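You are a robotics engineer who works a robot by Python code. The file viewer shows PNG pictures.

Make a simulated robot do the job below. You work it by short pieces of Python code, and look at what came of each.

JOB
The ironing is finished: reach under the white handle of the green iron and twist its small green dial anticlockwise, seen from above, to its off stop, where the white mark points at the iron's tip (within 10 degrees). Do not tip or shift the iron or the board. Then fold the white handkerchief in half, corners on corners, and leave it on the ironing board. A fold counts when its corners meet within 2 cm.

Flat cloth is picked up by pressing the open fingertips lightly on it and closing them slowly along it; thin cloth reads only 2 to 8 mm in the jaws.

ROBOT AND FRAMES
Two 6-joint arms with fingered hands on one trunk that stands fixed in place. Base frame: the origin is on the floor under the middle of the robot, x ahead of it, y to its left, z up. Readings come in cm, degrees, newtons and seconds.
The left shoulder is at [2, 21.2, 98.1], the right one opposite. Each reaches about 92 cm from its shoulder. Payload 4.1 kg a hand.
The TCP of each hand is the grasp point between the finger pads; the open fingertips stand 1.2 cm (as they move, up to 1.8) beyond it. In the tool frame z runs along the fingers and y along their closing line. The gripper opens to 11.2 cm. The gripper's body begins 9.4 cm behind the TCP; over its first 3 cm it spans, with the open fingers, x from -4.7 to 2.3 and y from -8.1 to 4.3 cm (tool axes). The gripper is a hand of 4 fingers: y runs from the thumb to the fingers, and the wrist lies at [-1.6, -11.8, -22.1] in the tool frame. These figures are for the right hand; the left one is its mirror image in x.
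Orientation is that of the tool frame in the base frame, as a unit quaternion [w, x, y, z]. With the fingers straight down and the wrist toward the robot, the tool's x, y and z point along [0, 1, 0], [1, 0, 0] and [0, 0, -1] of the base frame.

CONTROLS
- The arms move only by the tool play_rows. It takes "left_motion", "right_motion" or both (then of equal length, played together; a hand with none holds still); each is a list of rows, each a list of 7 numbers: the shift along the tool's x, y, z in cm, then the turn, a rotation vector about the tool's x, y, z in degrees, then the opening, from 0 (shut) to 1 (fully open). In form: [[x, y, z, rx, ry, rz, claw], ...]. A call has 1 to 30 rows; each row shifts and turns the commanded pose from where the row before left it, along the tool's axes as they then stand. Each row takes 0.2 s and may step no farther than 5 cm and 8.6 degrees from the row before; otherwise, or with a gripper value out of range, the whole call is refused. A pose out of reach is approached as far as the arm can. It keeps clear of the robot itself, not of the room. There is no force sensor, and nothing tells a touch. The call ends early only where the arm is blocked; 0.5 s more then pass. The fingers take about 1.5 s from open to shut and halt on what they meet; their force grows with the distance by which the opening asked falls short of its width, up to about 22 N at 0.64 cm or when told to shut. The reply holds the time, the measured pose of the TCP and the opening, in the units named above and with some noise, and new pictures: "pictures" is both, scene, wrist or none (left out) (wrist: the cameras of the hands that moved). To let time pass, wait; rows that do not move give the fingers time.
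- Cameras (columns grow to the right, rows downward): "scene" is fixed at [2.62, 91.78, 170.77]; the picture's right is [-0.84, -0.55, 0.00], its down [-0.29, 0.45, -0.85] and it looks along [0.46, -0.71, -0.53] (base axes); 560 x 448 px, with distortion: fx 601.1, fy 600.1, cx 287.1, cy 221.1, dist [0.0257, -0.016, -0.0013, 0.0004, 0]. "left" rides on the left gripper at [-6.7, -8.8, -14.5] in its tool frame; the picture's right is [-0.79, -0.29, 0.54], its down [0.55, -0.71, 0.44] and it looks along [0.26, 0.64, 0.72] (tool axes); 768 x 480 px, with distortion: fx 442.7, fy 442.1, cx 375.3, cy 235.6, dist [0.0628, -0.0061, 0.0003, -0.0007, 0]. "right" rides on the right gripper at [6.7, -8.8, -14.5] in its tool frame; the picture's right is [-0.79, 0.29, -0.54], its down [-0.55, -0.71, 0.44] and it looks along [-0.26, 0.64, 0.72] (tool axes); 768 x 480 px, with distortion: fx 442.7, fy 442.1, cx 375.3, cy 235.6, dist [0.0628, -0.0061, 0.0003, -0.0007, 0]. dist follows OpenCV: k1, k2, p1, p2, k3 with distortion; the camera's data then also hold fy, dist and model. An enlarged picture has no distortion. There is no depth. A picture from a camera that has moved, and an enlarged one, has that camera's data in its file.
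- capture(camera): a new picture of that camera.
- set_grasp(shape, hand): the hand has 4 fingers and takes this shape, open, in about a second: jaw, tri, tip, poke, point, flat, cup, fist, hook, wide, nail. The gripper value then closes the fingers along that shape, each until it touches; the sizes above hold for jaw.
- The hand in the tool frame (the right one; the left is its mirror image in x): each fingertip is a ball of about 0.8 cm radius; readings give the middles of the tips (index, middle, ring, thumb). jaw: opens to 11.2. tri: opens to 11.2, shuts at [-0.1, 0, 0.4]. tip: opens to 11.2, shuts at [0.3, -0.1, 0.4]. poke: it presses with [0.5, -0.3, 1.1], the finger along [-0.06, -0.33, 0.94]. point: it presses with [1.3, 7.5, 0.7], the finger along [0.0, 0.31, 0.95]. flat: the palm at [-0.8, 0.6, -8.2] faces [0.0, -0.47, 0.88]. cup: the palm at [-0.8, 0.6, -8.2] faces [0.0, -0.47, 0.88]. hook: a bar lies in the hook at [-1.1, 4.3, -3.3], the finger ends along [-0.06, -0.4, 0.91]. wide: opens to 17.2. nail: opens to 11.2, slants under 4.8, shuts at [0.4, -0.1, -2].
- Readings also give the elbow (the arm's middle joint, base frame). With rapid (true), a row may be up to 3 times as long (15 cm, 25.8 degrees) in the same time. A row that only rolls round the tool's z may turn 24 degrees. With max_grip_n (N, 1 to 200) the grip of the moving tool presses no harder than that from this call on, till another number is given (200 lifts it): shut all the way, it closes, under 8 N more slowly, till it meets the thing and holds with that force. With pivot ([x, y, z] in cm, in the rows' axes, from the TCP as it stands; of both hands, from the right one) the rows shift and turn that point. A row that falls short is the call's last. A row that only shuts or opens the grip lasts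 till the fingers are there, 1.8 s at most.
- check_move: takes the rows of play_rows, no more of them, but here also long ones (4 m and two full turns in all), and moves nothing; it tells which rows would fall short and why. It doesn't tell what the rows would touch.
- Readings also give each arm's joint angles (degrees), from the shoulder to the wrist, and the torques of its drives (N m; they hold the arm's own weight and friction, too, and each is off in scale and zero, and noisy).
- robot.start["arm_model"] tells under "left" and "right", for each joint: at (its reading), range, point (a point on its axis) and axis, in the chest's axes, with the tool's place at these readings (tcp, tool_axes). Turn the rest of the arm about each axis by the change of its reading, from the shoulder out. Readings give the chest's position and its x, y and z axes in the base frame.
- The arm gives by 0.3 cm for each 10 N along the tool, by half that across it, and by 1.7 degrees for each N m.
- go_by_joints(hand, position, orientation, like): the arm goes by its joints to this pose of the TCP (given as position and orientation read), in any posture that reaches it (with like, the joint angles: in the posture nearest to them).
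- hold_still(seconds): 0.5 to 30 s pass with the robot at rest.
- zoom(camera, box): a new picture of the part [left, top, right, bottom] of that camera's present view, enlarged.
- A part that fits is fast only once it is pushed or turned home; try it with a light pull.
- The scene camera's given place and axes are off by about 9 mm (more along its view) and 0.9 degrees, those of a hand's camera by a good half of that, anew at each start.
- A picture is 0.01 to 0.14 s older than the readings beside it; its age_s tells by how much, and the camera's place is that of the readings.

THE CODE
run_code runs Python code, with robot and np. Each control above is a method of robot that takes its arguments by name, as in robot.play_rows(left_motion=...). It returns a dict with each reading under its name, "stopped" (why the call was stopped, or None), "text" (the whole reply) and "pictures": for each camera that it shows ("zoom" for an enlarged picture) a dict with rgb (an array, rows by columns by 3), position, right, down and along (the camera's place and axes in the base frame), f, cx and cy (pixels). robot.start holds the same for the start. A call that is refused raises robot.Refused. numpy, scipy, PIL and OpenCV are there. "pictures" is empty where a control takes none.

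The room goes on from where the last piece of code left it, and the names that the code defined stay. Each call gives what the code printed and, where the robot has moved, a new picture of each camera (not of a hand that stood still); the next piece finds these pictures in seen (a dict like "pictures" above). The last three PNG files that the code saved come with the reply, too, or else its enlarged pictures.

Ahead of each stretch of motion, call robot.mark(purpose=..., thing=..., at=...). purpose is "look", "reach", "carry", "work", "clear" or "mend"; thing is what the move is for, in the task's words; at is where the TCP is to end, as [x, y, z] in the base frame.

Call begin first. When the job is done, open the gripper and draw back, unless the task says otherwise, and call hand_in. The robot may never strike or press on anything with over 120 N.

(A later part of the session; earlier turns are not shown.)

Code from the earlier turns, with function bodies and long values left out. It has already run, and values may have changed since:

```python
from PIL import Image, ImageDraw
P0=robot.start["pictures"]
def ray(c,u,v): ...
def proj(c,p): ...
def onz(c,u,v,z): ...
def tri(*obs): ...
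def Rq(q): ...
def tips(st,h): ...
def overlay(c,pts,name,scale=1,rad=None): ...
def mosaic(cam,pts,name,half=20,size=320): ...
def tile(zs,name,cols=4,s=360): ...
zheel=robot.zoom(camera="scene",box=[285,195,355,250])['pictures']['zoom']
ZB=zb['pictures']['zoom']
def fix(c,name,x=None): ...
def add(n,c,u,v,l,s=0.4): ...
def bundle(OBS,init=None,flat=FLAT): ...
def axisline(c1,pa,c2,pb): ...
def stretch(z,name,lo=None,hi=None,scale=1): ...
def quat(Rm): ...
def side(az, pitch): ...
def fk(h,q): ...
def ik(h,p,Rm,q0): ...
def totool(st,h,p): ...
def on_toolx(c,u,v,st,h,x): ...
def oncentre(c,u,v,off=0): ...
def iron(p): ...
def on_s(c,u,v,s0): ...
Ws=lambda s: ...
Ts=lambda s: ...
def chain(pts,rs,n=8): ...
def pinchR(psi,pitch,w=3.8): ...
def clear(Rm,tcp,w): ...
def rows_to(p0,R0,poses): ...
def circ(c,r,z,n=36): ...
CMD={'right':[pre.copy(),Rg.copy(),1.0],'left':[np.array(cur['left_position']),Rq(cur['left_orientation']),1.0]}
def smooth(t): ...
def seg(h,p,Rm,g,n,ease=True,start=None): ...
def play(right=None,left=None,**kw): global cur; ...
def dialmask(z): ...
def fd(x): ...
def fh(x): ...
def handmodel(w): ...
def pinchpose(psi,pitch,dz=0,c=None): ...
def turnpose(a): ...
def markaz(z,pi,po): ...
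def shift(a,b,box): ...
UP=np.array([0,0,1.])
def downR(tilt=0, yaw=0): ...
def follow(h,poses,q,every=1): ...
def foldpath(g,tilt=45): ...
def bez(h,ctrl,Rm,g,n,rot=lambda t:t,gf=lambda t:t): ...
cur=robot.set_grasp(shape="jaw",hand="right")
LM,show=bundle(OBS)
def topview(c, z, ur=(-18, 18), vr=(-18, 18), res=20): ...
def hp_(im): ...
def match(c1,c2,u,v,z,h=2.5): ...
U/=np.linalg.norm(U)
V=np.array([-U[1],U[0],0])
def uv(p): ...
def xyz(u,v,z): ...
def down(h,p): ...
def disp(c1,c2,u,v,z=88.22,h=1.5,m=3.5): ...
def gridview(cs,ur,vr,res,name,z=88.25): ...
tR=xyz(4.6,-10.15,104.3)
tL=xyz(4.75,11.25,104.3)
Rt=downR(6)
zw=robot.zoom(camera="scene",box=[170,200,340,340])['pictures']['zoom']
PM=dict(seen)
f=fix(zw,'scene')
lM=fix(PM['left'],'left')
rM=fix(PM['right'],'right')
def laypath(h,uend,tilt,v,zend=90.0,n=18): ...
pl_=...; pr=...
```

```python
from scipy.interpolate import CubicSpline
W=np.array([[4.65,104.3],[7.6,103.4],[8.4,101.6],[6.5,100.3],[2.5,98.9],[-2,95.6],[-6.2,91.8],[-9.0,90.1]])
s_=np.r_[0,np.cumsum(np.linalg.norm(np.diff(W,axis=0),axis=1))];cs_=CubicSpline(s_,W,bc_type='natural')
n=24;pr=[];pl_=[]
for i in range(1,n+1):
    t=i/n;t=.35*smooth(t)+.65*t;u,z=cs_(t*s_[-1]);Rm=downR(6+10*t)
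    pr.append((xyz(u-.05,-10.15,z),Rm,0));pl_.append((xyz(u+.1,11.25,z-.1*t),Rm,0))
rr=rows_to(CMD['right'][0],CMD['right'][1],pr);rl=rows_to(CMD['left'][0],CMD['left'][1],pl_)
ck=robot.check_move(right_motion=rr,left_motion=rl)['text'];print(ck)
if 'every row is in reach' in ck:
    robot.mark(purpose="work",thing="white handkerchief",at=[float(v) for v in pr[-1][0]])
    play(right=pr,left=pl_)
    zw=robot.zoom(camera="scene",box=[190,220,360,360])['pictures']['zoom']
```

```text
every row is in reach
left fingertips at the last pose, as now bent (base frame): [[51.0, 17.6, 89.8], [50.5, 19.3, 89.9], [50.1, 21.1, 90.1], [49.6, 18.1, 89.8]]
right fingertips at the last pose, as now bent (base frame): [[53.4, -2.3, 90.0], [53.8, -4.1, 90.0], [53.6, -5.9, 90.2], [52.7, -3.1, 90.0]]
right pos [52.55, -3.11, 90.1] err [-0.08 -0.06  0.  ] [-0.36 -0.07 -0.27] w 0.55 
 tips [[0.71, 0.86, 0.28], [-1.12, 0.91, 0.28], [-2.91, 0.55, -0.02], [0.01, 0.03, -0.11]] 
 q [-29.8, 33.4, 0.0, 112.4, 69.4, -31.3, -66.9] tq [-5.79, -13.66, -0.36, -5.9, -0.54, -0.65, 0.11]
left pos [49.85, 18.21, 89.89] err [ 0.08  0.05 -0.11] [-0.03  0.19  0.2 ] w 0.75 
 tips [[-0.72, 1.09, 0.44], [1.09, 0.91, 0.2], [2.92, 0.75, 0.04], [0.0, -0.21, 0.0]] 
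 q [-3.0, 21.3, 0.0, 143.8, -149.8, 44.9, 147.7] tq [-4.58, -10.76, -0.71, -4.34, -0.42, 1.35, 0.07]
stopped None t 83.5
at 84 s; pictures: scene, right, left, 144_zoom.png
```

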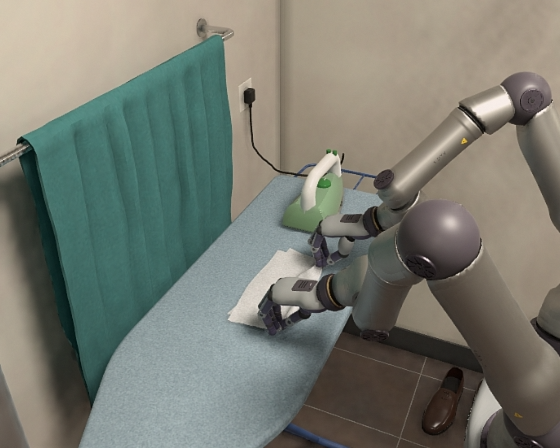

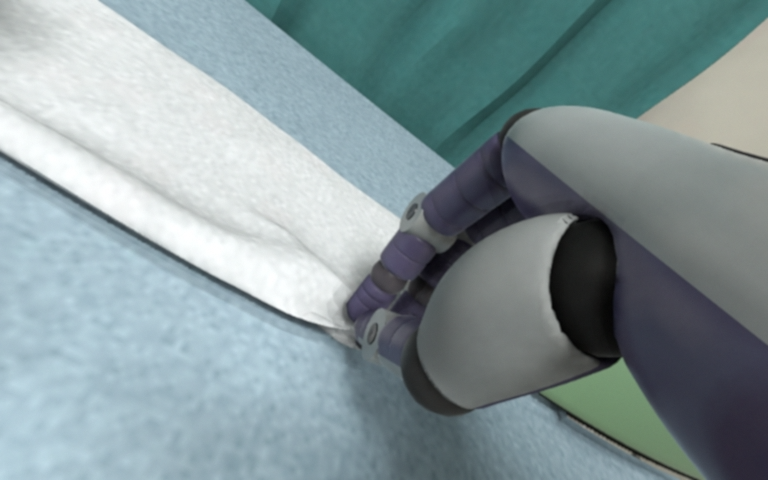

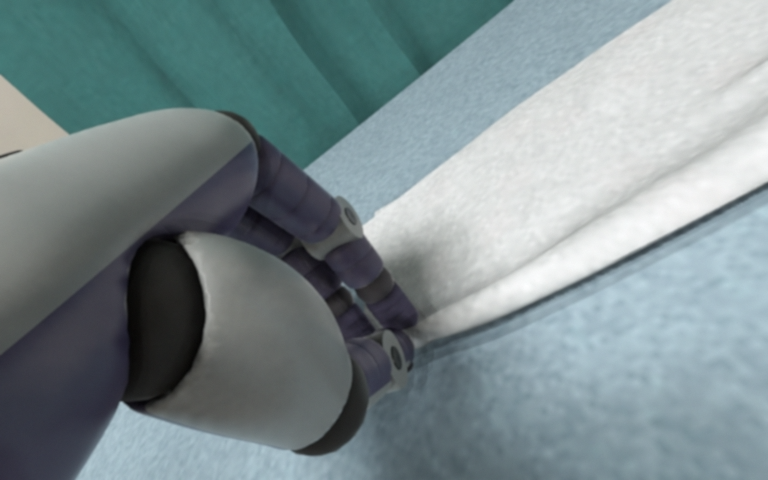

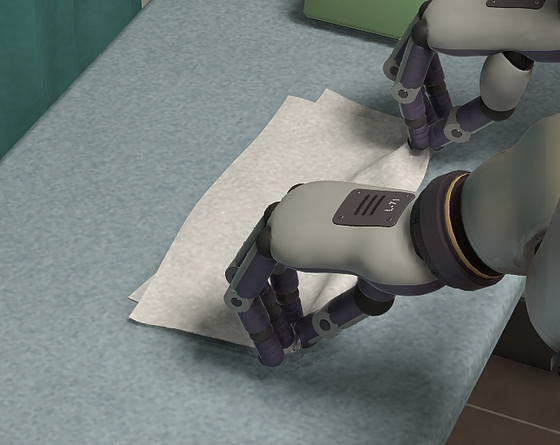

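```python
stN=cur;PN=dict(seen);f=fix(zw,'scene')
c4={n:uv(onz(f,*p,z)) for n,p,z in [('topL',(129,319),88.45),('botL',(128,297),88.25),('topR',(288,96),88.35),('botR',(327,89),88.25)]}
print(c4,c4['topL']-c4['botL'],c4['topR']-c4['botR'])
gridview([f],(-14,8),(-18,18),28,'a.png',z=88.35)
z5=robot.zoom(camera="scene",box=[215,295,295,350])['pictures']['zoom']
z6=robot.zoom(camera="scene",box=[270,235,345,290])['pictures']['zoom']
Image.fromarray(np.hstack([z5['rgb'],z6['rgb']])).save('b.png')
print(uv(tips(cur,'left')),uv(tips(cur,'right')))
```

```text
{'topL': array([ 2.15, 13.41, 88.45]), 'botL': array([ 3.32, 11.46, 88.25]), 'topR': array([  3.32, -12.45,  88.35]), 'botR': array([  1.15, -14.59,  88.25])} [-1.17  1.95  0.2 ] [2.17 2.14 0.1 ]
[[-7.65 10.58 89.76]
 [-7.89 12.39 89.95]
 [-8.1  14.22 90.06]
 [-9.02 11.29 89.83]] [[ -8.23  -9.49  90.06]
 [ -8.19 -11.32  90.09]
 [ -8.63 -13.11  90.29]
 [ -9.14 -10.18  90.21]]
at 84 s; pictures: a.png, b.png
```

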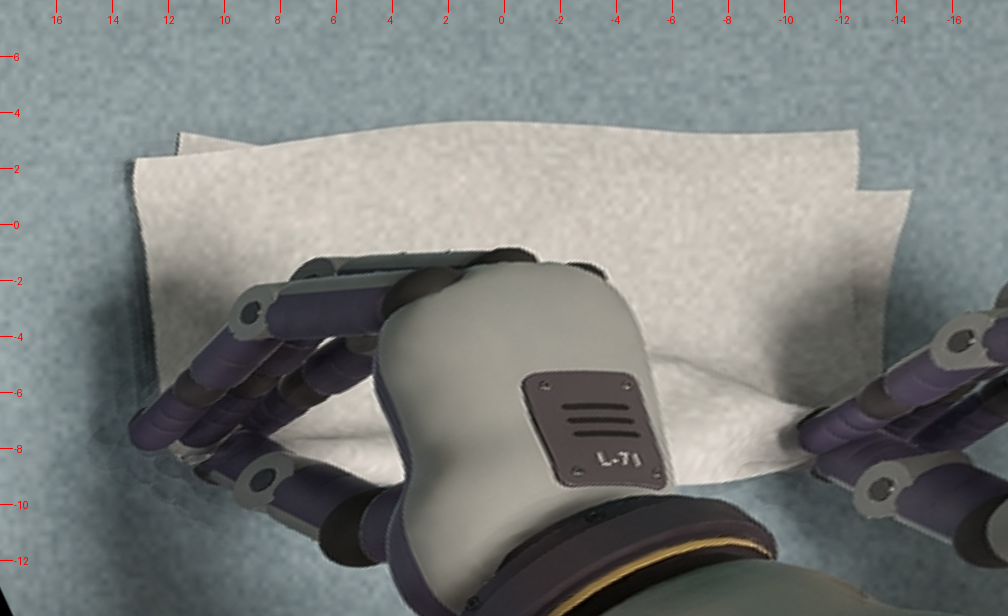

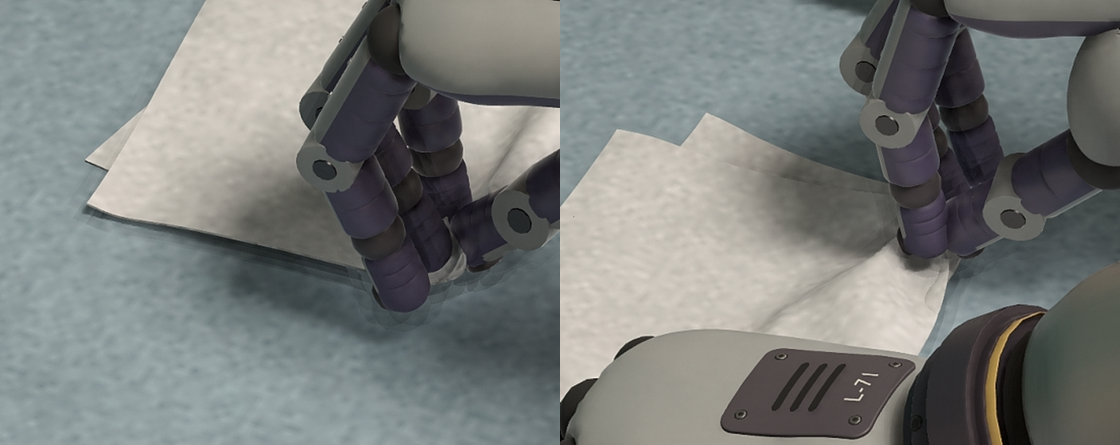

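```python
hR=xyz(-6.5,-10.4,95.0);hL=xyz(-7.0,12.8,95.0)
robot.mark(purpose="clear",thing="white handkerchief",at=[float(v) for v in hR])
def rel(h,e):
    p0,R0,_=CMD[h]
    a=[(p0,R0,1.6/11.2),(p0,R0,3.2/11.2)]
    keep=CMD[h];CMD[h]=[p0,R0,3.2/11.2]
    b=bez(h,[p0+UP*3-0.3*U,e+UP*0.3-1.5*U,e],downR(0),0.8,8,gf=lambda t:t**1.5)
    CMD[h]=keep
    return a+b
play(right=rel('right',hR),left=rel('left',hL))
zw=robot.zoom(camera="scene",box=[190,220,360,360])['pictures']['zoom']
```

```text
right pos [55.23, -2.93, 95.03] err [0.04 0.01 0.03] [-0.16 -0.01  0.04] w 8.76 
 tips [[1.05, 5.21, 0.55], [-1.06, 5.23, 0.45], [-3.29, 5.28, 0.12], [0.01, -5.35, 0.2]] 
 q [-20.9, 33.2, 0.0, 90.7, 133.4, -32.9, -139.1] tq [-6.45, -15.65, -0.54, -6.29, 0.34, 0.75, 0.19]
left pos [51.5, 19.89, 94.89] err [ 0.06 -0.07 -0.11] [ 0.02 -0.32 -0.12] w 8.89 
 tips [[-1.09, 5.1, 0.51], [1.08, 5.19, 0.57], [3.29, 5.27, 0.1], [0.11, -5.25, 0.33]] 
 q [-11.4, 16.5, 0.0, 128.6, -91.7, 27.7, 95.4] tq [-5.27, -10.44, -0.73, -5.96, -0.73, 0.0, 0.03]
stopped None t 87.1
at 87 s; pictures: scene, right, left, 149_zoom.png
```

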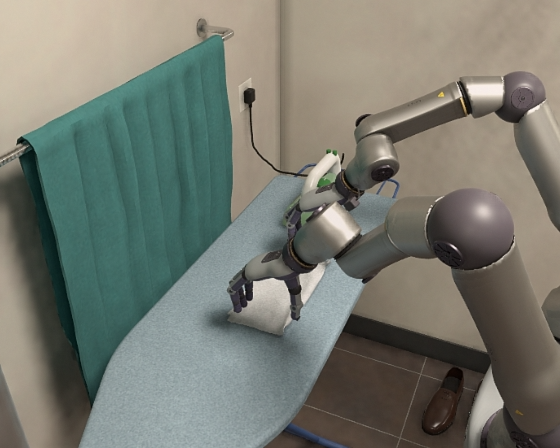

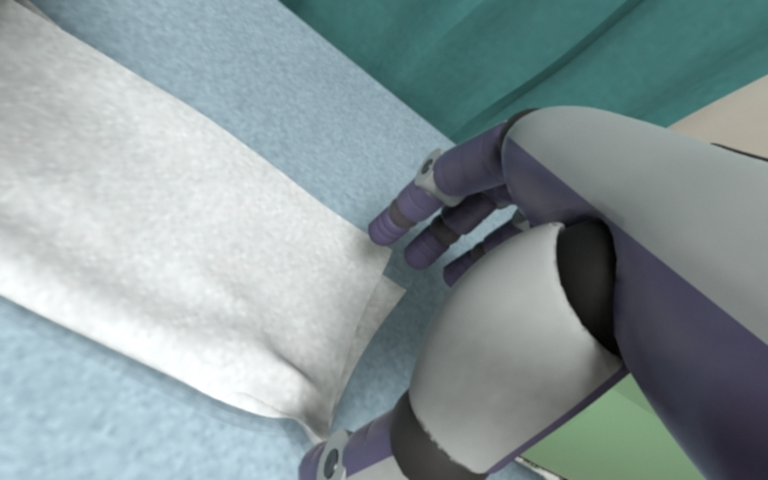

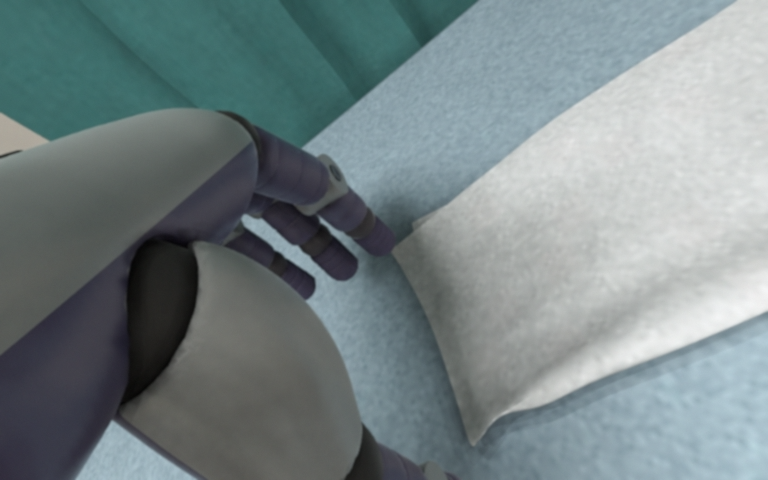

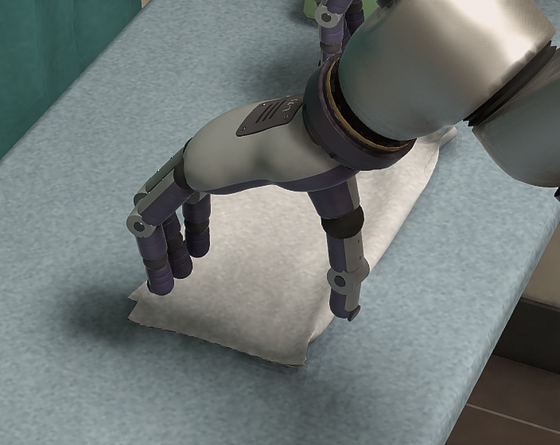

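```python
stO=cur;PO=dict(seen);f=fix(zw,'scene');lO=fix(PO['left'],'left');rO=fix(PO['right'],'right')
print('topL',uv(tri((f,129,319),(lO,391,252))[0]),'botL',uv(tri((f,128,297),(lO,412,222))[0]))
print('fold L',uv(tri((f,303,365),(lO,472,447))[0]),'fold R',uv(tri((f,456,131),(rO,316,443))[0]))
print('topR',uv(onz(rO,392,248,88.3)),'botR',uv(onz(rO,407,290,88.25)))
gridview([lO],(-14,8),(-4,18),30,'a.png',z=88.3)
gridview([rO],(-14,8),(-18,4),30,'b.png',z=88.3)
zr=robot.zoom(camera="right",box=[250,330,410,480])['pictures']['zoom']
Image.fromarray(zr['rgb']).save('c.png')
```

```text
topL [ 2.16 13.42 88.47] botL [ 3.37 11.43 88.25]
fold L [-9.78 13.2  89.16] fold R [ -9.94 -11.77  89.87]
topR [  3.67 -12.67  88.3 ] botR [  1.43 -14.72  88.25]
at 87 s; pictures: a.png, b.png, c.png
```

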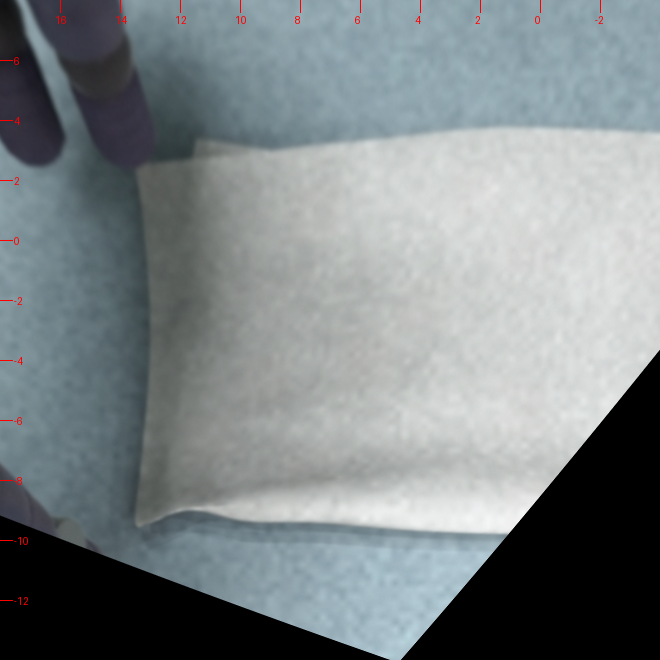

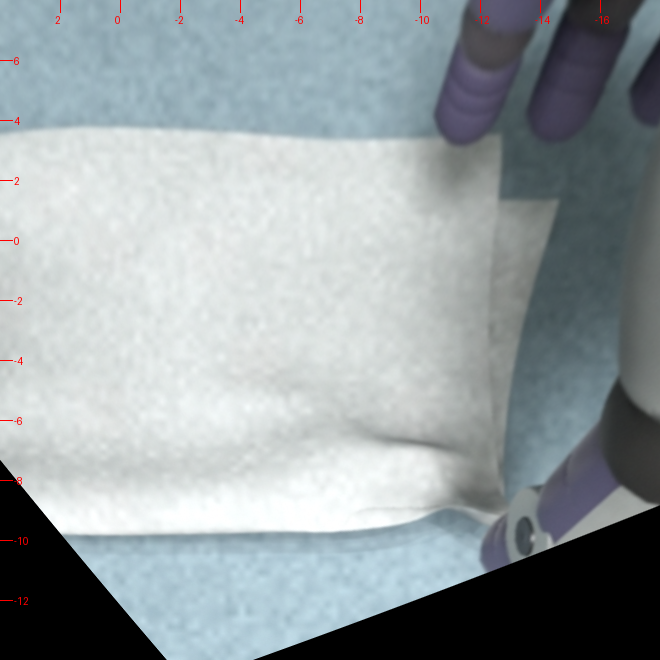

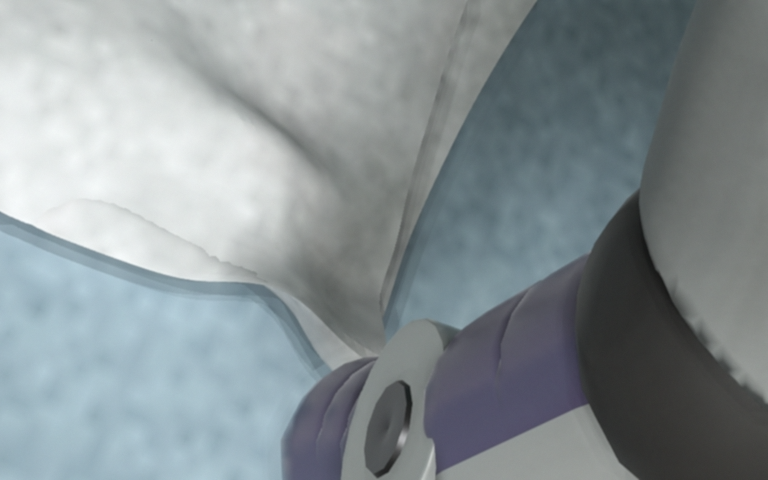

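```python
Rd=downR(-12)
tipm=np.array([0.05,6.29,0.43])   # midway between index and middle tips, fully open
def at_tip(u,v,z,Rm=Rd,t=tipm): return xyz(u,v,z)-Rm@t
c0_=at_tip(2.9,-10.5,88.85);c1_=at_tip(1.85,-11.7,88.85)
follow('right',[(c0_,Rd),(at_tip(.5,-12.6,88.85),Rd)],cur['right_joint angles'])
robot.mark(purpose="mend",thing="white handkerchief",at=[float(v) for v in c1_])
path=bez('right',[c0_+UP*4-U*1,c0_+UP*1.5,c0_],Rd,1.0,10,rot=lambda t:min(1,t*1.4),gf=lambda t:min(1,t*2))
path+=[path[-1]]
path+=seg('right',c1_,Rd,1.0,5,True,start=path[-1])
play(right=path)
print(uv(tips(cur,'right')))
rP=robot.capture(camera='right')['pictures']['right'];lP=robot.capture(camera='left')['pictures']['left']
gridview([fix(lP,'left'),fix(rP,'right')],(-14,8),(-18,18),20,'a.png',z=88.3)
zr=robot.zoom(camera="right",box=[300,170,500,320])['pictures']['zoom']
Image.fromarray(zr['rgb']).save('c.png')
```

```text
[58.5 -2.6 90.6] [ -17.   46.    0.   74.  149.  -45. -156.] 0.0
   [56.4 -5.  90.6] [ -15.   41.    0.   81.  147.  -41. -155.] 0.0
right pos [57.71, -4.04, 90.55] err [ 0.06 -0.08 -0.03] [ 0.07 -0.27  0.16] w 10.5 
 tips [[1.18, 6.28, 0.41], [-1.08, 6.46, 0.41], [-3.4, 6.43, 0.19], [0.01, -6.4, 0.18]] 
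 q [-15.8, 43.1, 0.0, 77.7, 147.9, -42.6, -156.1] tq [-7.12, -17.45, -0.28, -6.6, 0.79, 0.47, 0.04]
stopped None t 90.7
[[  1.9  -10.64  88.87]
 [  2.08 -12.9   88.84]
 [  2.11 -15.22  89.06]
 [-10.46 -11.85  91.67]]
at 93 s; pictures: scene, right, a.png, c.png
```

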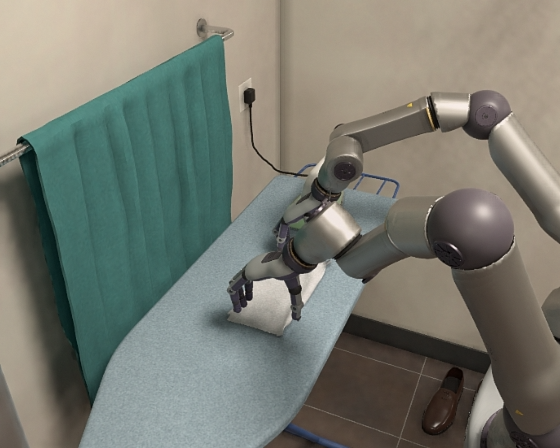

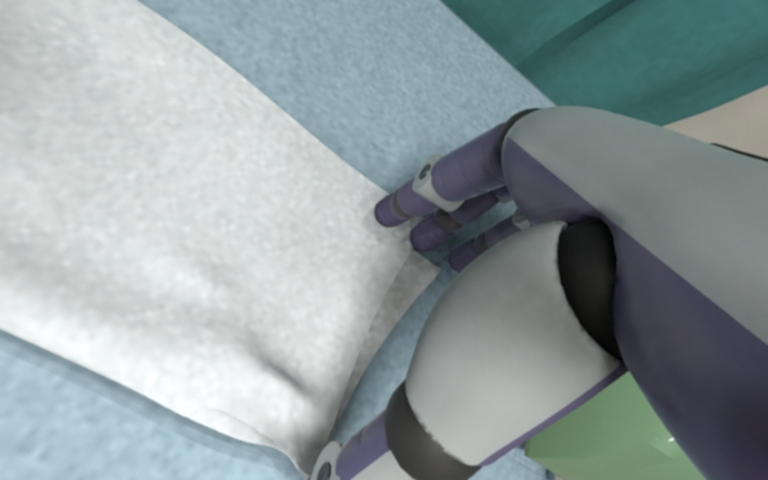

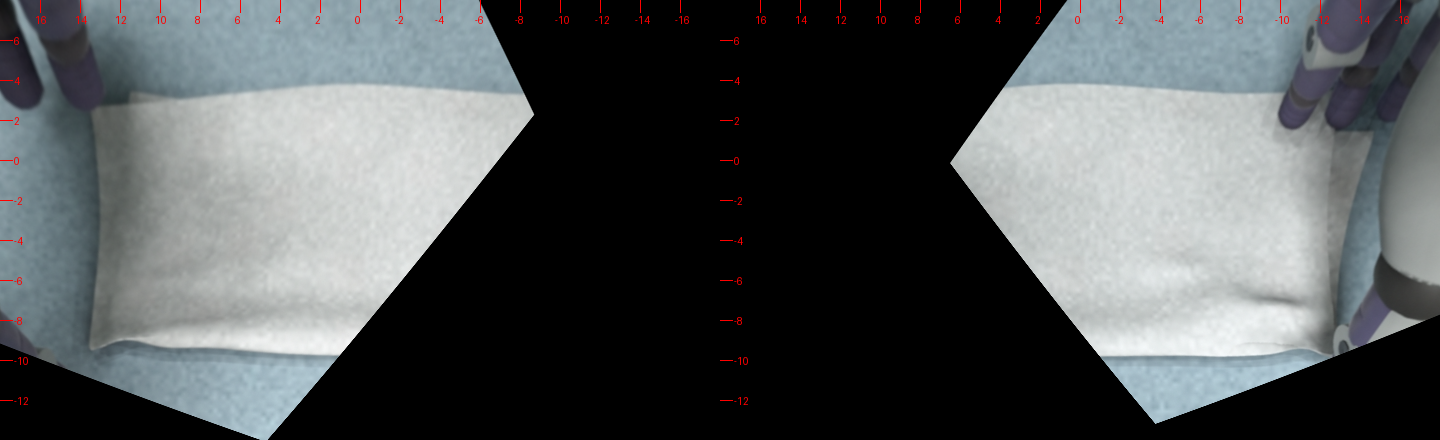

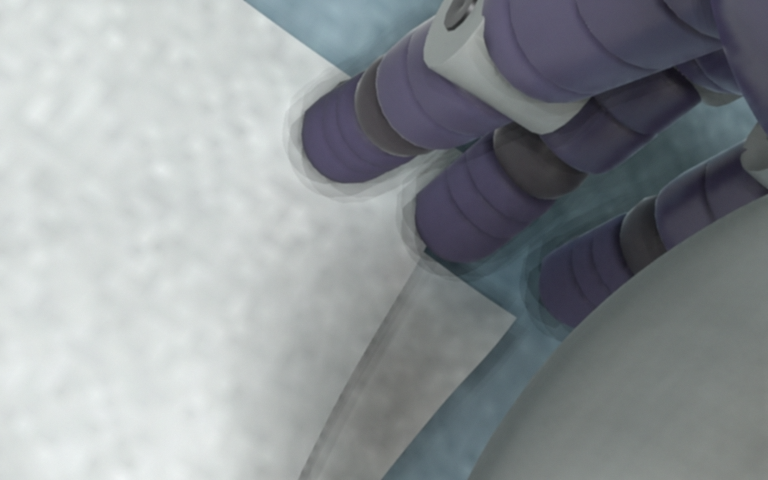

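```python
p0=CMD['right'][0]
c0_=at_tip(2.75,-10.4,88.6);c1_=at_tip(1.85,-11.5,88.6)
robot.mark(purpose="mend",thing="white handkerchief",at=[float(v) for v in c1_])
path=bez('right',[p0+UP*1.0,c0_+UP*1.3,c0_],Rd,1.0,6)
path+=[path[-1]]
path+=seg('right',c1_,Rd,1.0,5,True,start=path[-1])
play(right=path)
print(uv(tips(cur,'right')))
def look(name='a.png'):
    global rP,lP
    rP=robot.capture(camera='right')['pictures']['right'];lP=robot.capture(camera='left')['pictures']['left']
    a=topview(fix(lP,'left'),88.3,(-13,8),(0,18),res=30);b=topview(fix(rP,'right'),88.3,(-13,8),(-18,0),res=30)
    im=Image.fromarray(np.hstack([a,b]));d=ImageDraw.Draw(im)
    for u in range(-12,8,2): d.line([(0,(8-u)*30),(12,(8-u)*30)],fill='red');d.text((14,(8-u)*30-5),str(u),fill='red')
    for v in range(-16,18,2): d.line([((18-v)*30,0),((18-v)*30,12)],fill='red');d.text(((18-v)*30-5,14),str(v),fill='red')
    im.save(name)
look()
zr=robot.zoom(camera="right",box=[300,170,500,320])['pictures']['zoom']
Image.fromarray(zr['rgb']).save('c.png')
```

```text
right pos [57.68, -3.87, 90.47] err [ 0.06 -0.11  0.14] [-0.03 -0.77  0.41] w 10.56 
 tips [[1.18, 6.28, 0.41], [-1.04, 6.6, 0.41], [-3.4, 6.43, 0.19], [-0.12, -6.51, 0.19]] 
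 q [-16.0, 43.1, 0.0, 78.1, 147.5, -41.9, -155.7] tq [-5.7, -16.35, -0.23, -4.54, 0.34, -0.38, 0.06]
stopped None t 96.9
[[  1.9  -10.45  88.84]
 [  2.23 -12.67  88.78]
 [  2.13 -15.03  89.04]
 [-10.59 -11.83  91.55]]
at 99 s; pictures: scene, a.png, c.png
```

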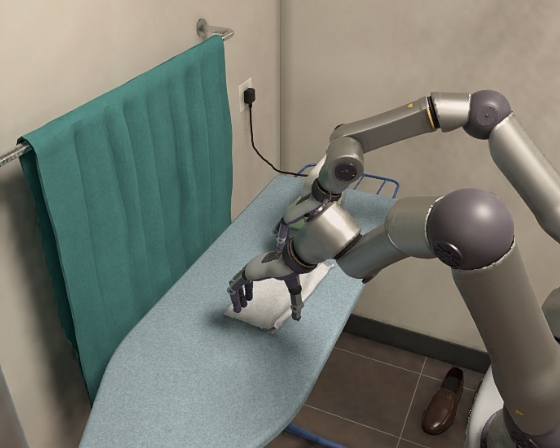

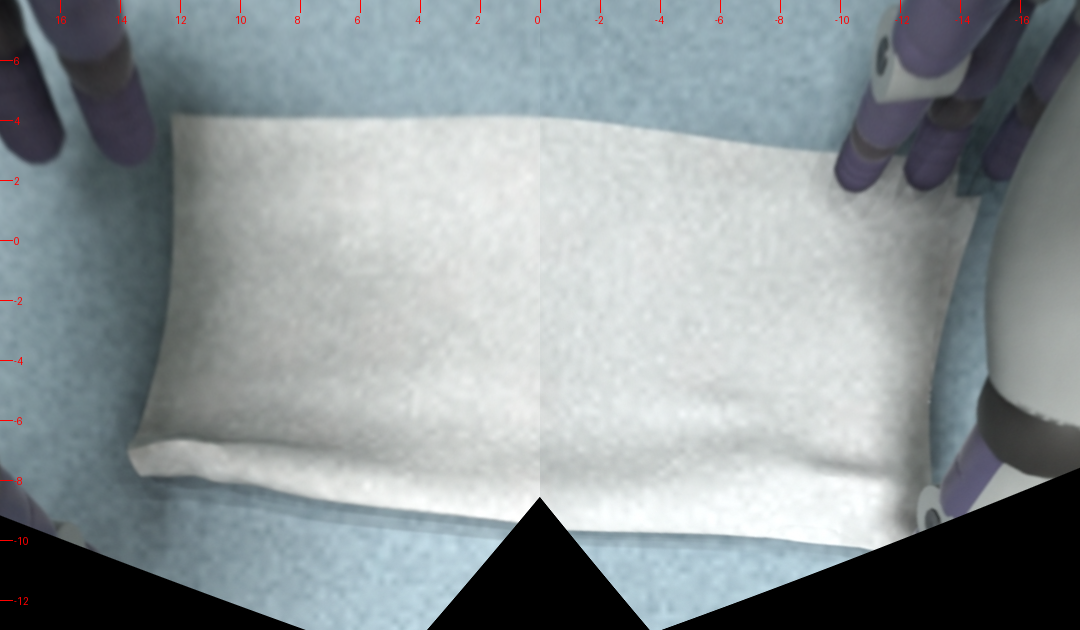

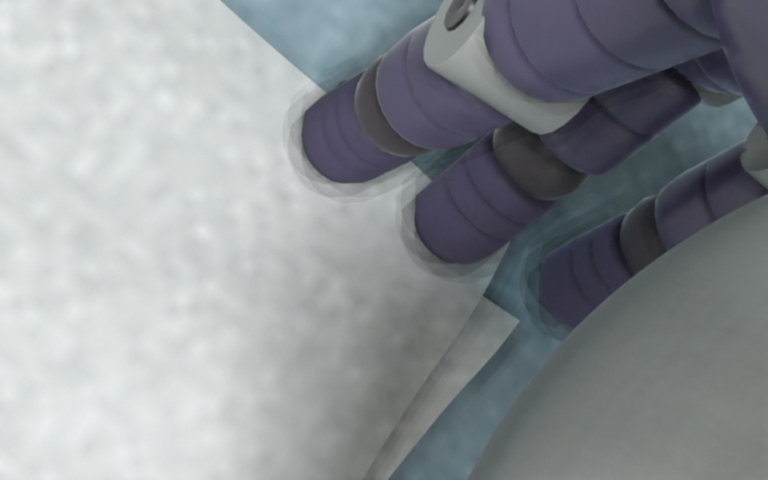

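```python
c2_=at_tip(1.05,-11.85,88.64)
robot.mark(purpose="mend",thing="white handkerchief",at=[float(v) for v in c2_])
play(right=seg('right',c2_,Rd,1.0,4))
print(uv(tips(cur,'right')))
look()
zr=robot.zoom(camera="right",box=[300,170,500,320])['pictures']['zoom']
Image.fromarray(zr['rgb']).save('c.png')
z5=robot.zoom(camera="scene",box=[210,285,300,350])['pictures']['zoom']
Image.fromarray(z5['rgb']).resize((1120,890),Image.LANCZOS).save('d.png')
```

```text
right pos [57.13, -4.45, 90.41] err [ 0.26 -0.23  0.04] [-0.03 -0.77  0.41] w 10.56 
 tips [[1.18, 6.28, 0.41], [-1.04, 6.6, 0.41], [-3.4, 6.43, 0.19], [-0.12, -6.51, 0.19]] 
 q [-15.7, 41.9, 0.0, 80.3, 147.0, -41.0, -155.2] tq [-5.58, -15.43, -0.57, -3.98, 0.33, -0.39, 0.14]
stopped None t 101.5
[[  1.28 -10.94  88.78]
 [  1.61 -13.16  88.72]
 [  1.5  -15.52  88.98]
 [-11.21 -12.33  91.49]]
at 105 s; pictures: scene, right, a.png, c.png, d.png
```

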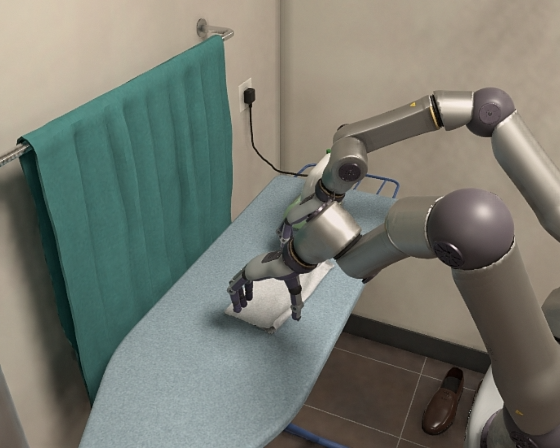

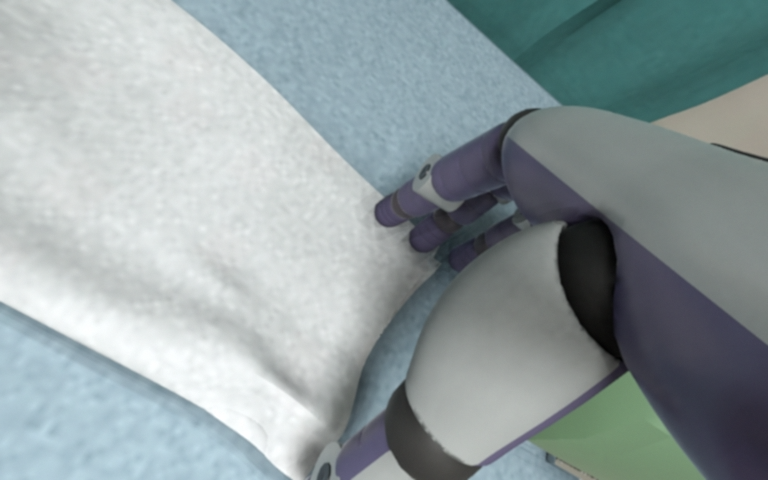

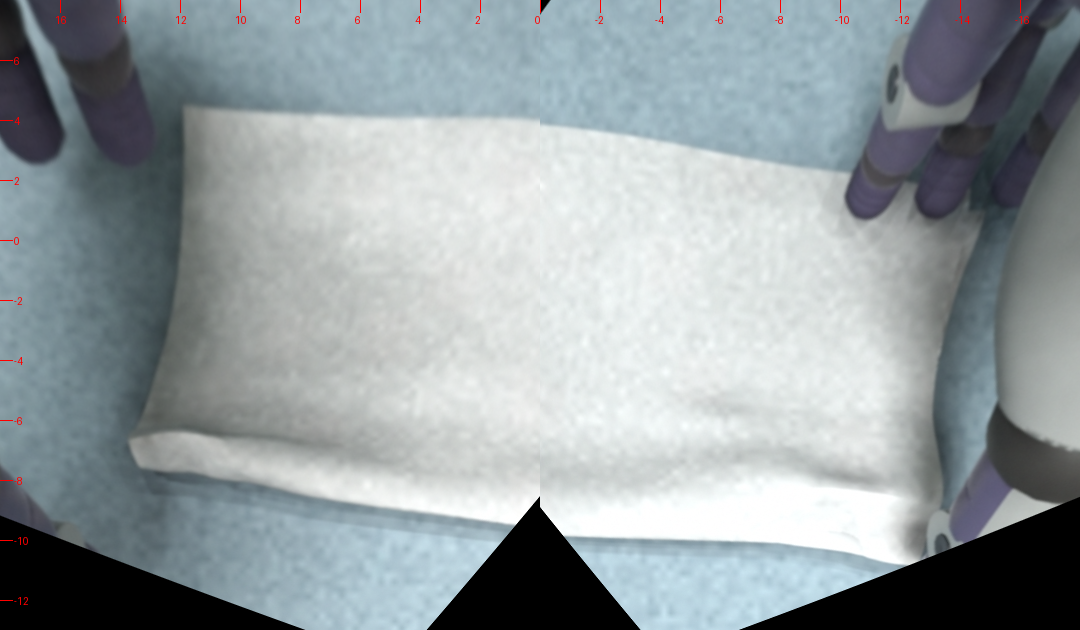

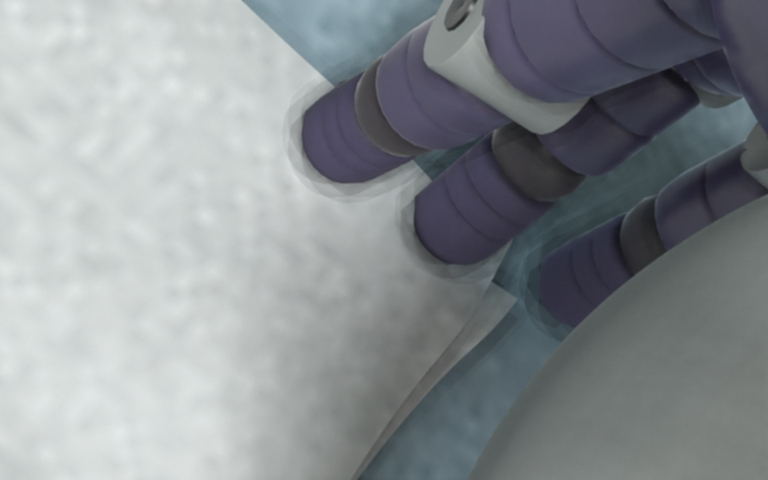

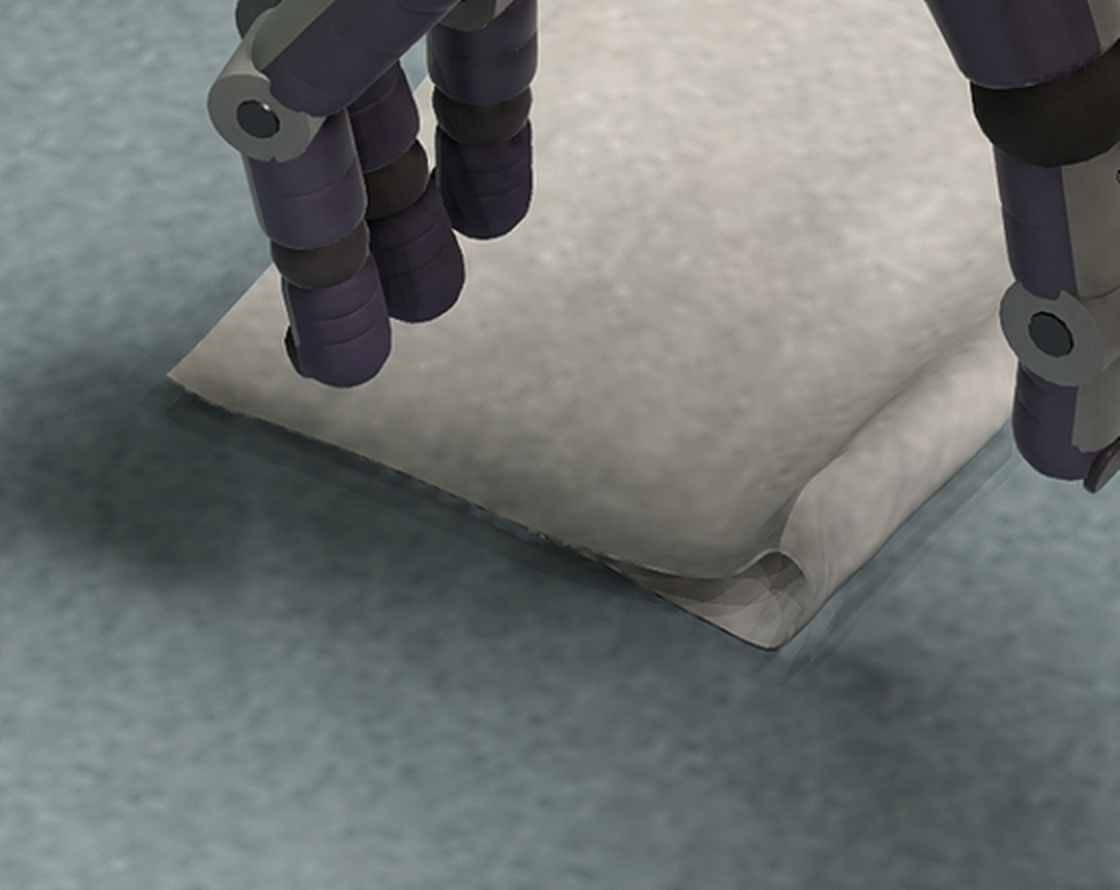

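```python
p0=CMD['right'][0];e=p0+UP*6-1.5*U+0.5*V
robot.mark(purpose="clear",thing="white handkerchief",at=[float(v) for v in e])
play(right=bez('right',[p0+UP*2.5,e-UP*1.5,e],downR(-4),1.0,7))
look()
zr=robot.zoom(camera="right",box=[320,220,480,340])['pictures']['zoom']
Image.fromarray(zr['rgb']).save('c.png')
zl=robot.zoom(camera="left",box=[370,180,490,270])['pictures']['zoom']
z5=robot.zoom(camera="scene",box=[215,300,255,332])['pictures']['zoom']
a=np.clip((zl['rgb'].astype(float)-70)*2,0,255).astype('uint8');b=np.clip((z5['rgb'].astype(float)-30)*2,0,255).astype('uint8')
im=Image.new('RGB',(768+560,480));im.paste(Image.fromarray(a),(0,0));im.paste(Image.fromarray(b),(768,0));im.save('d.png')
print('old bottom-left corner would be at',proj(fix(zl,'left'),xyz(3.37,11.43,88.25)),proj(fix(z5,'scene'),xyz(3.37,11.43,88.25)))
```

```text
right pos [55.28, -4.05, 96.36] err [-0.04 -0.11 -0.01] [-0.2  -0.11  0.05] w 10.56 
 tips [[1.18, 6.28, 0.41], [-1.14, 6.38, 0.43], [-3.4, 6.43, 0.19], [-0.12, -6.51, 0.19]] 
 q [-19.5, 33.2, 0.0, 86.4, 141.8, -38.5, -148.7] tq [-6.64, -14.48, -0.32, -6.59, 0.54, 0.67, 0.12]
stopped None t 107.7
old bottom-left corner would be at [[291.99 228.18]] [[170.54 183.27]]
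at 112 s; pictures: scene, right, a.png, c.png, d.png
```

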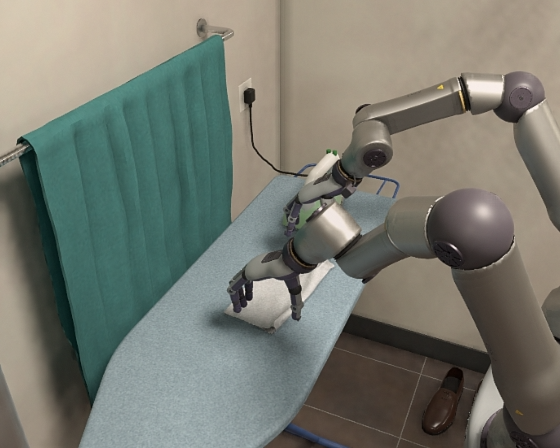

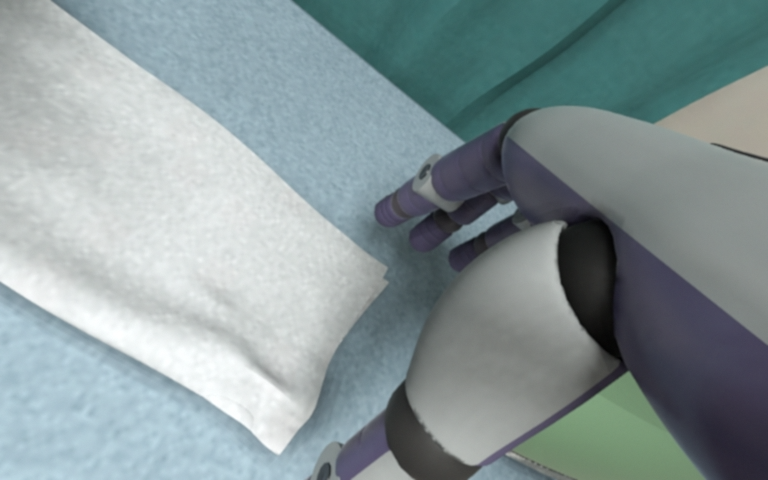

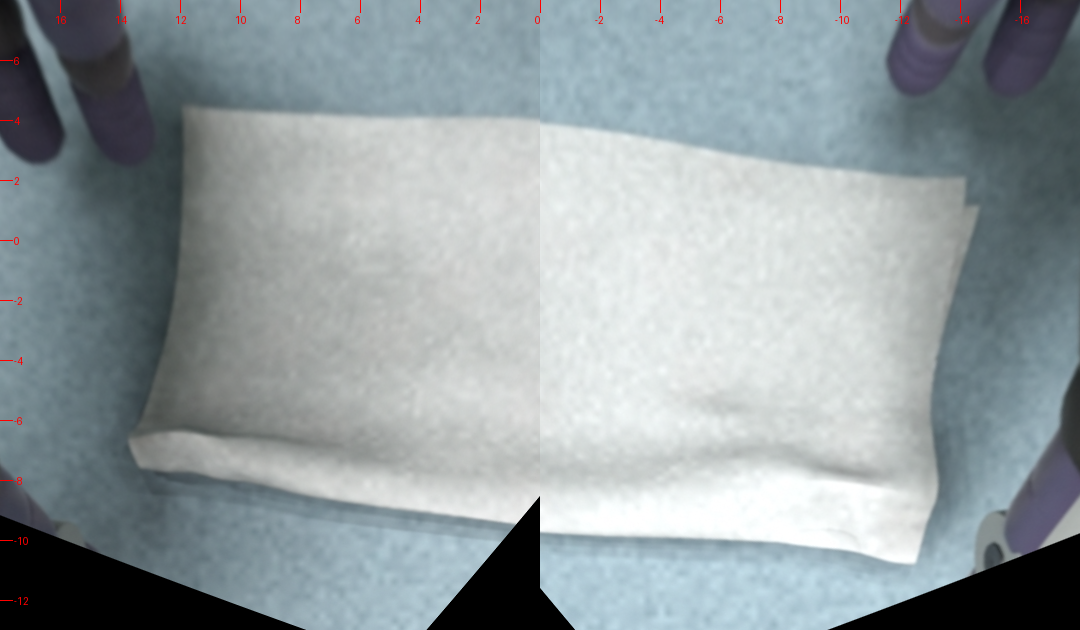

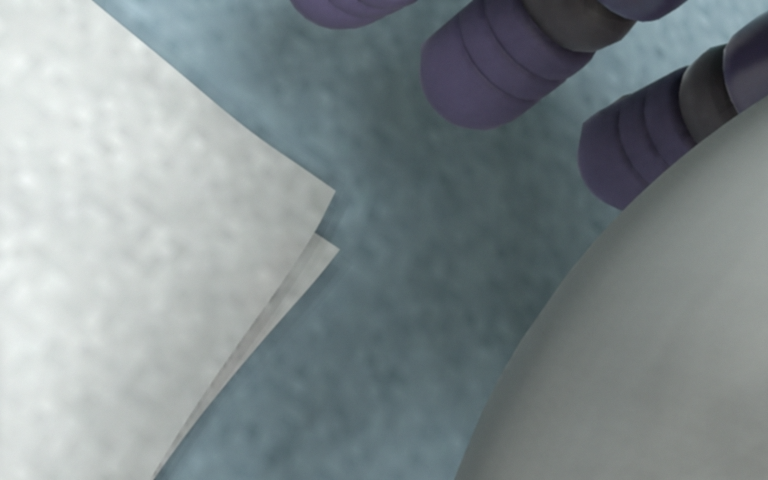

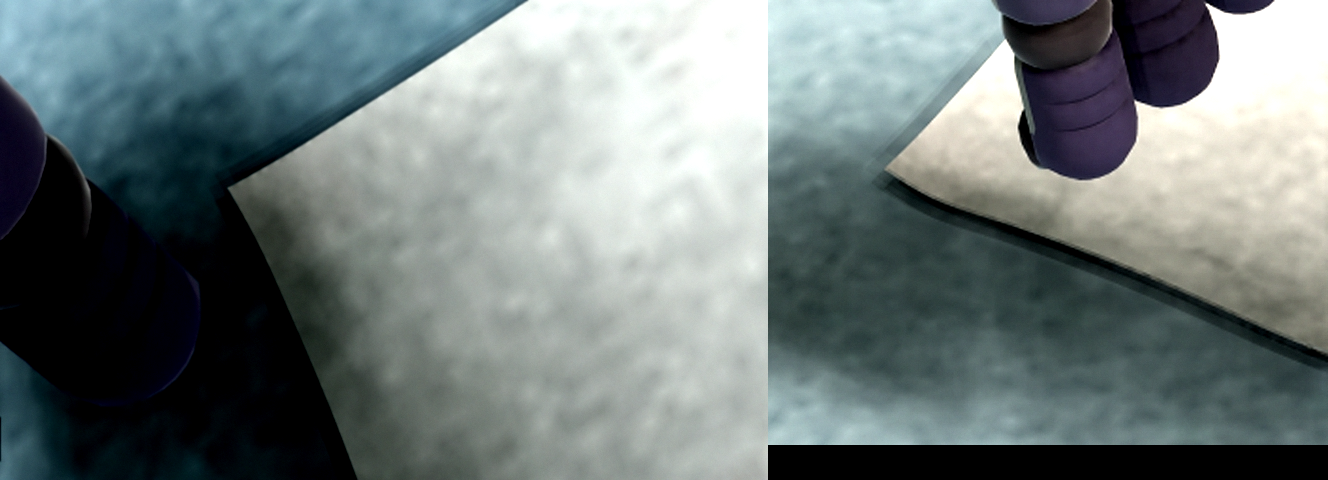

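```python
print('top left corner',uv(tri((fix(zl,'left'),228,187),(fix(z5,'scene'),119,171))[0]))
print('right',uv(onz(fix(zr,'right'),335,191,88.4)),uv(onz(fix(zr,'right'),339,249,88.25)))
eR=np.array([46.,-12.,109.]);eL=np.array([42.,24.,109.])
robot.mark(purpose="clear",thing="white handkerchief",at=[float(v) for v in eR])
pr=bez('right',[CMD['right'][0]+UP*6-U*2,eR],downR(6),1.0,12);pl_=bez('left',[CMD['left'][0]+UP*6-U*2,eL],downR(3),1.0,12)
follow('right',pr,cur['right_joint angles'],4);follow('left',pl_,cur['left_joint angles'],4)
play(right=pr,left=pl_)
zs2_=robot.zoom(camera="scene",box=[295,140,365,210])['pictures']['zoom']
zs3_=robot.zoom(camera="scene",box=[285,195,355,250])['pictures']['zoom']
zw=robot.zoom(camera="scene",box=[205,235,355,350])['pictures']['zoom']
print('button shift px',shift(ZB,zs2_,(245,45,330,105)),'heel',shift(zheel,zs3_,(270,280,360,350)))
Sx=robot.capture(camera='scene')['pictures']['scene']
print('board edge shift',shift(P0['scene'],Sx,(70,360,130,420)),shift(P0['scene'],Sx,(255,168,295,200)))
```

```text
top left corner [ 4.04 11.82 88.64]
right [  2.   -14.17  88.4 ] [  1.17 -14.68  88.25]
   [ 53.6  -4.8 100.1] [ -21.   28.    0.   89.  141.  -39. -148.] 0.0
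   [ 50.  -8. 105.] [ -21.   17.    0.   96.  141.  -39. -149.] 0.0
   [ 46. -12. 109.] [ -20.    6.    0.  102.  143.  -39. -154.] 0.0
   [49.7 20.2 98.8] [-15.  11.   0. 128. -79.  31.  85.] 0.0
   [ 46.   21.8 104.3] [-21.   2.   0. 128. -66.  37.  72.] 0.0
   [ 42.  24. 109.] [-25.  -7.   0. 126. -56.  44.  62.] 0.0
right pos [46.0, -12.06, 109.08] err [ 0.   -0.06  0.08] [-0.04  0.22  0.05] w 10.56 
 tips [[1.18, 6.28, 0.41], [-1.14, 6.38, 0.43], [-3.4, 6.43, 0.19], [-0.12, -6.51, 0.19]] 
 q [-19.5, 5.7, 0.0, 102.1, 143.6, -39.4, -154.6] tq [-4.46, -7.75, -0.05, -7.57, 0.7, 0.78, 0.1]
left pos [41.99, 23.9, 108.9] err [-0.01 -0.1  -0.1 ] [0.11 0.08 0.04] w 11.0 
 tips [[-1.24, 6.28, 0.31], [1.1, 6.37, 0.58], [3.36, 6.39, 0.06], [-0.02, -6.37, 0.16]] 
 q [-24.9, -6.5, 0.0, 126.2, -56.4, 44.4, 62.1] tq [-2.29, -3.07, -0.7, -7.63, -1.32, -0.74, 0.02]
stopped None t 115.8
button shift px (0, 0, 0.99) heel (-25, 7, -0.09)
board edge shift (0, 0, 1.0) (0, 0, 1.0)
at 118 s; pictures: scene, right, left, 176_zoom.png, 177_zoom.png, 178_zoom.png
```

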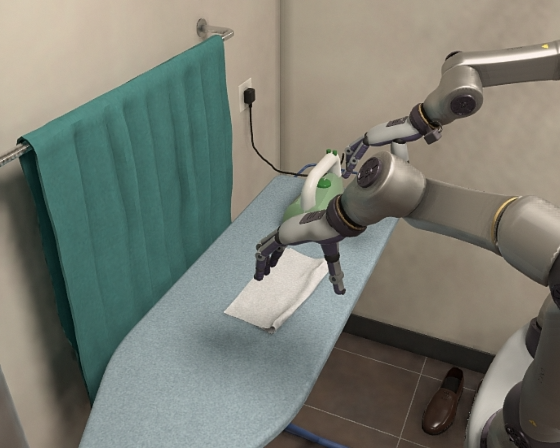

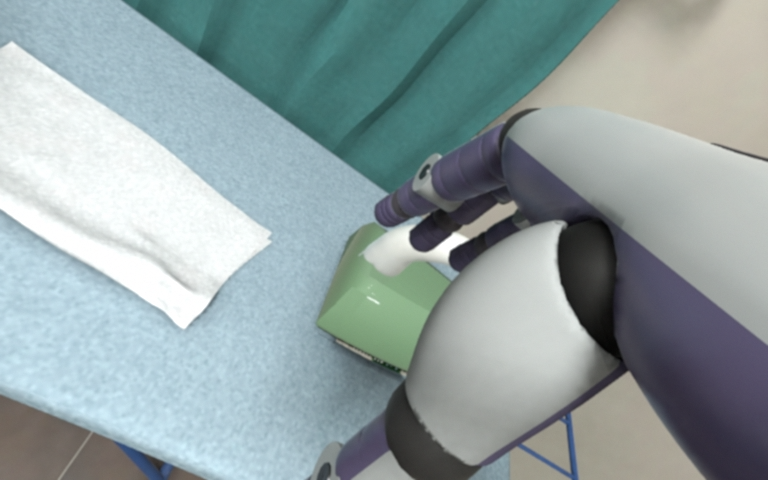

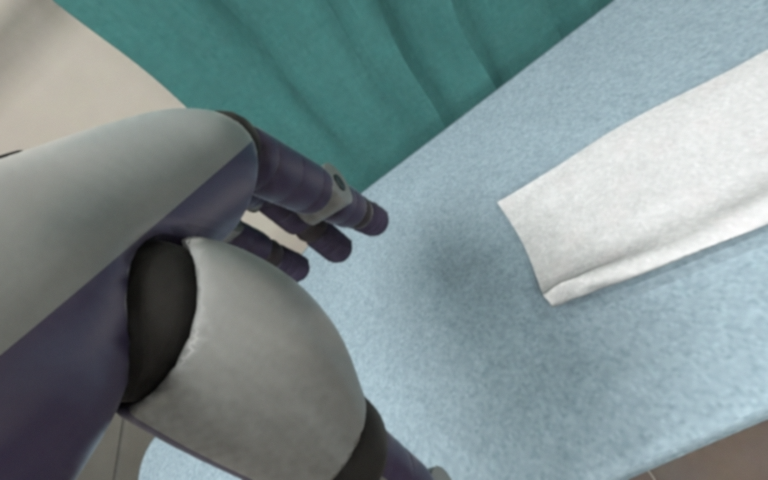

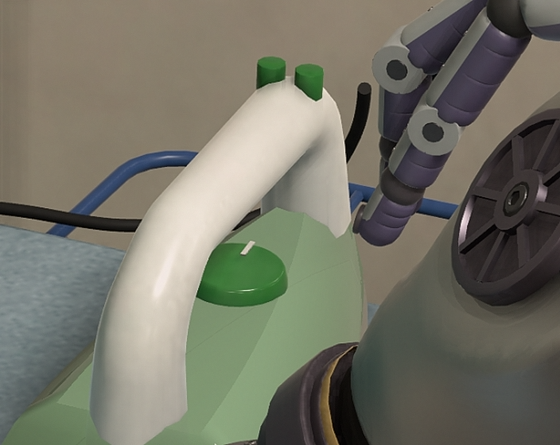

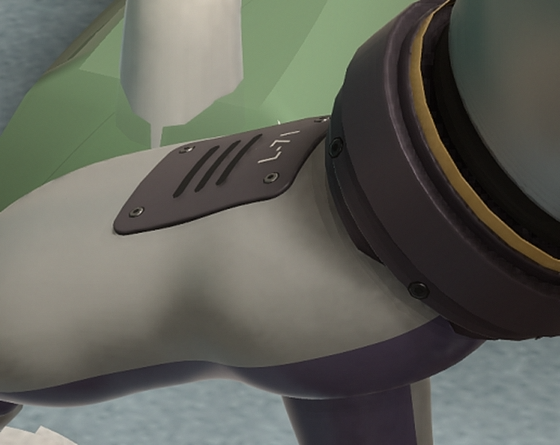

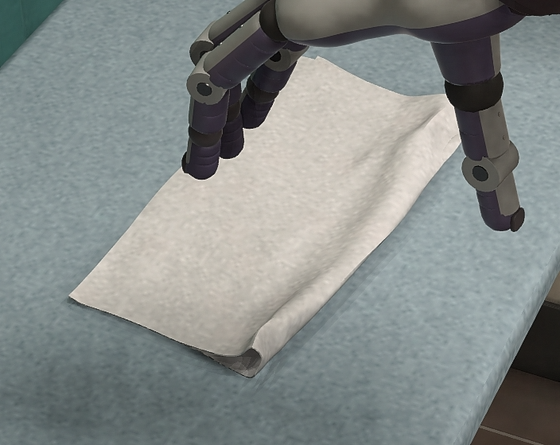

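```python
rZ=fix(seen['right'],'right')
print('heel now',onz(rZ,317,323,89.35),'before',LM['heel'])
z5=robot.zoom(camera="scene",box=[214,298,284,340])['pictures']['zoom']
b=np.clip((z5['rgb'].astype(float)-30)*1.7,0,255).astype('uint8')
Image.fromarray(b).resize((1400,1112),Image.LANCZOS).save('d.png')
print(proj(fix(z5,'scene'),[xyz(3.37,11.43,88.25),xyz(0,11.7,88.25)])*2.5)
```

```text
heel now [ 58.37 -13.97  89.35] before [ 58.24 -13.75  89.36]
[[261.51 439.55]
 [543.17 551.86]]
at 120 s; pictures: d.png
```

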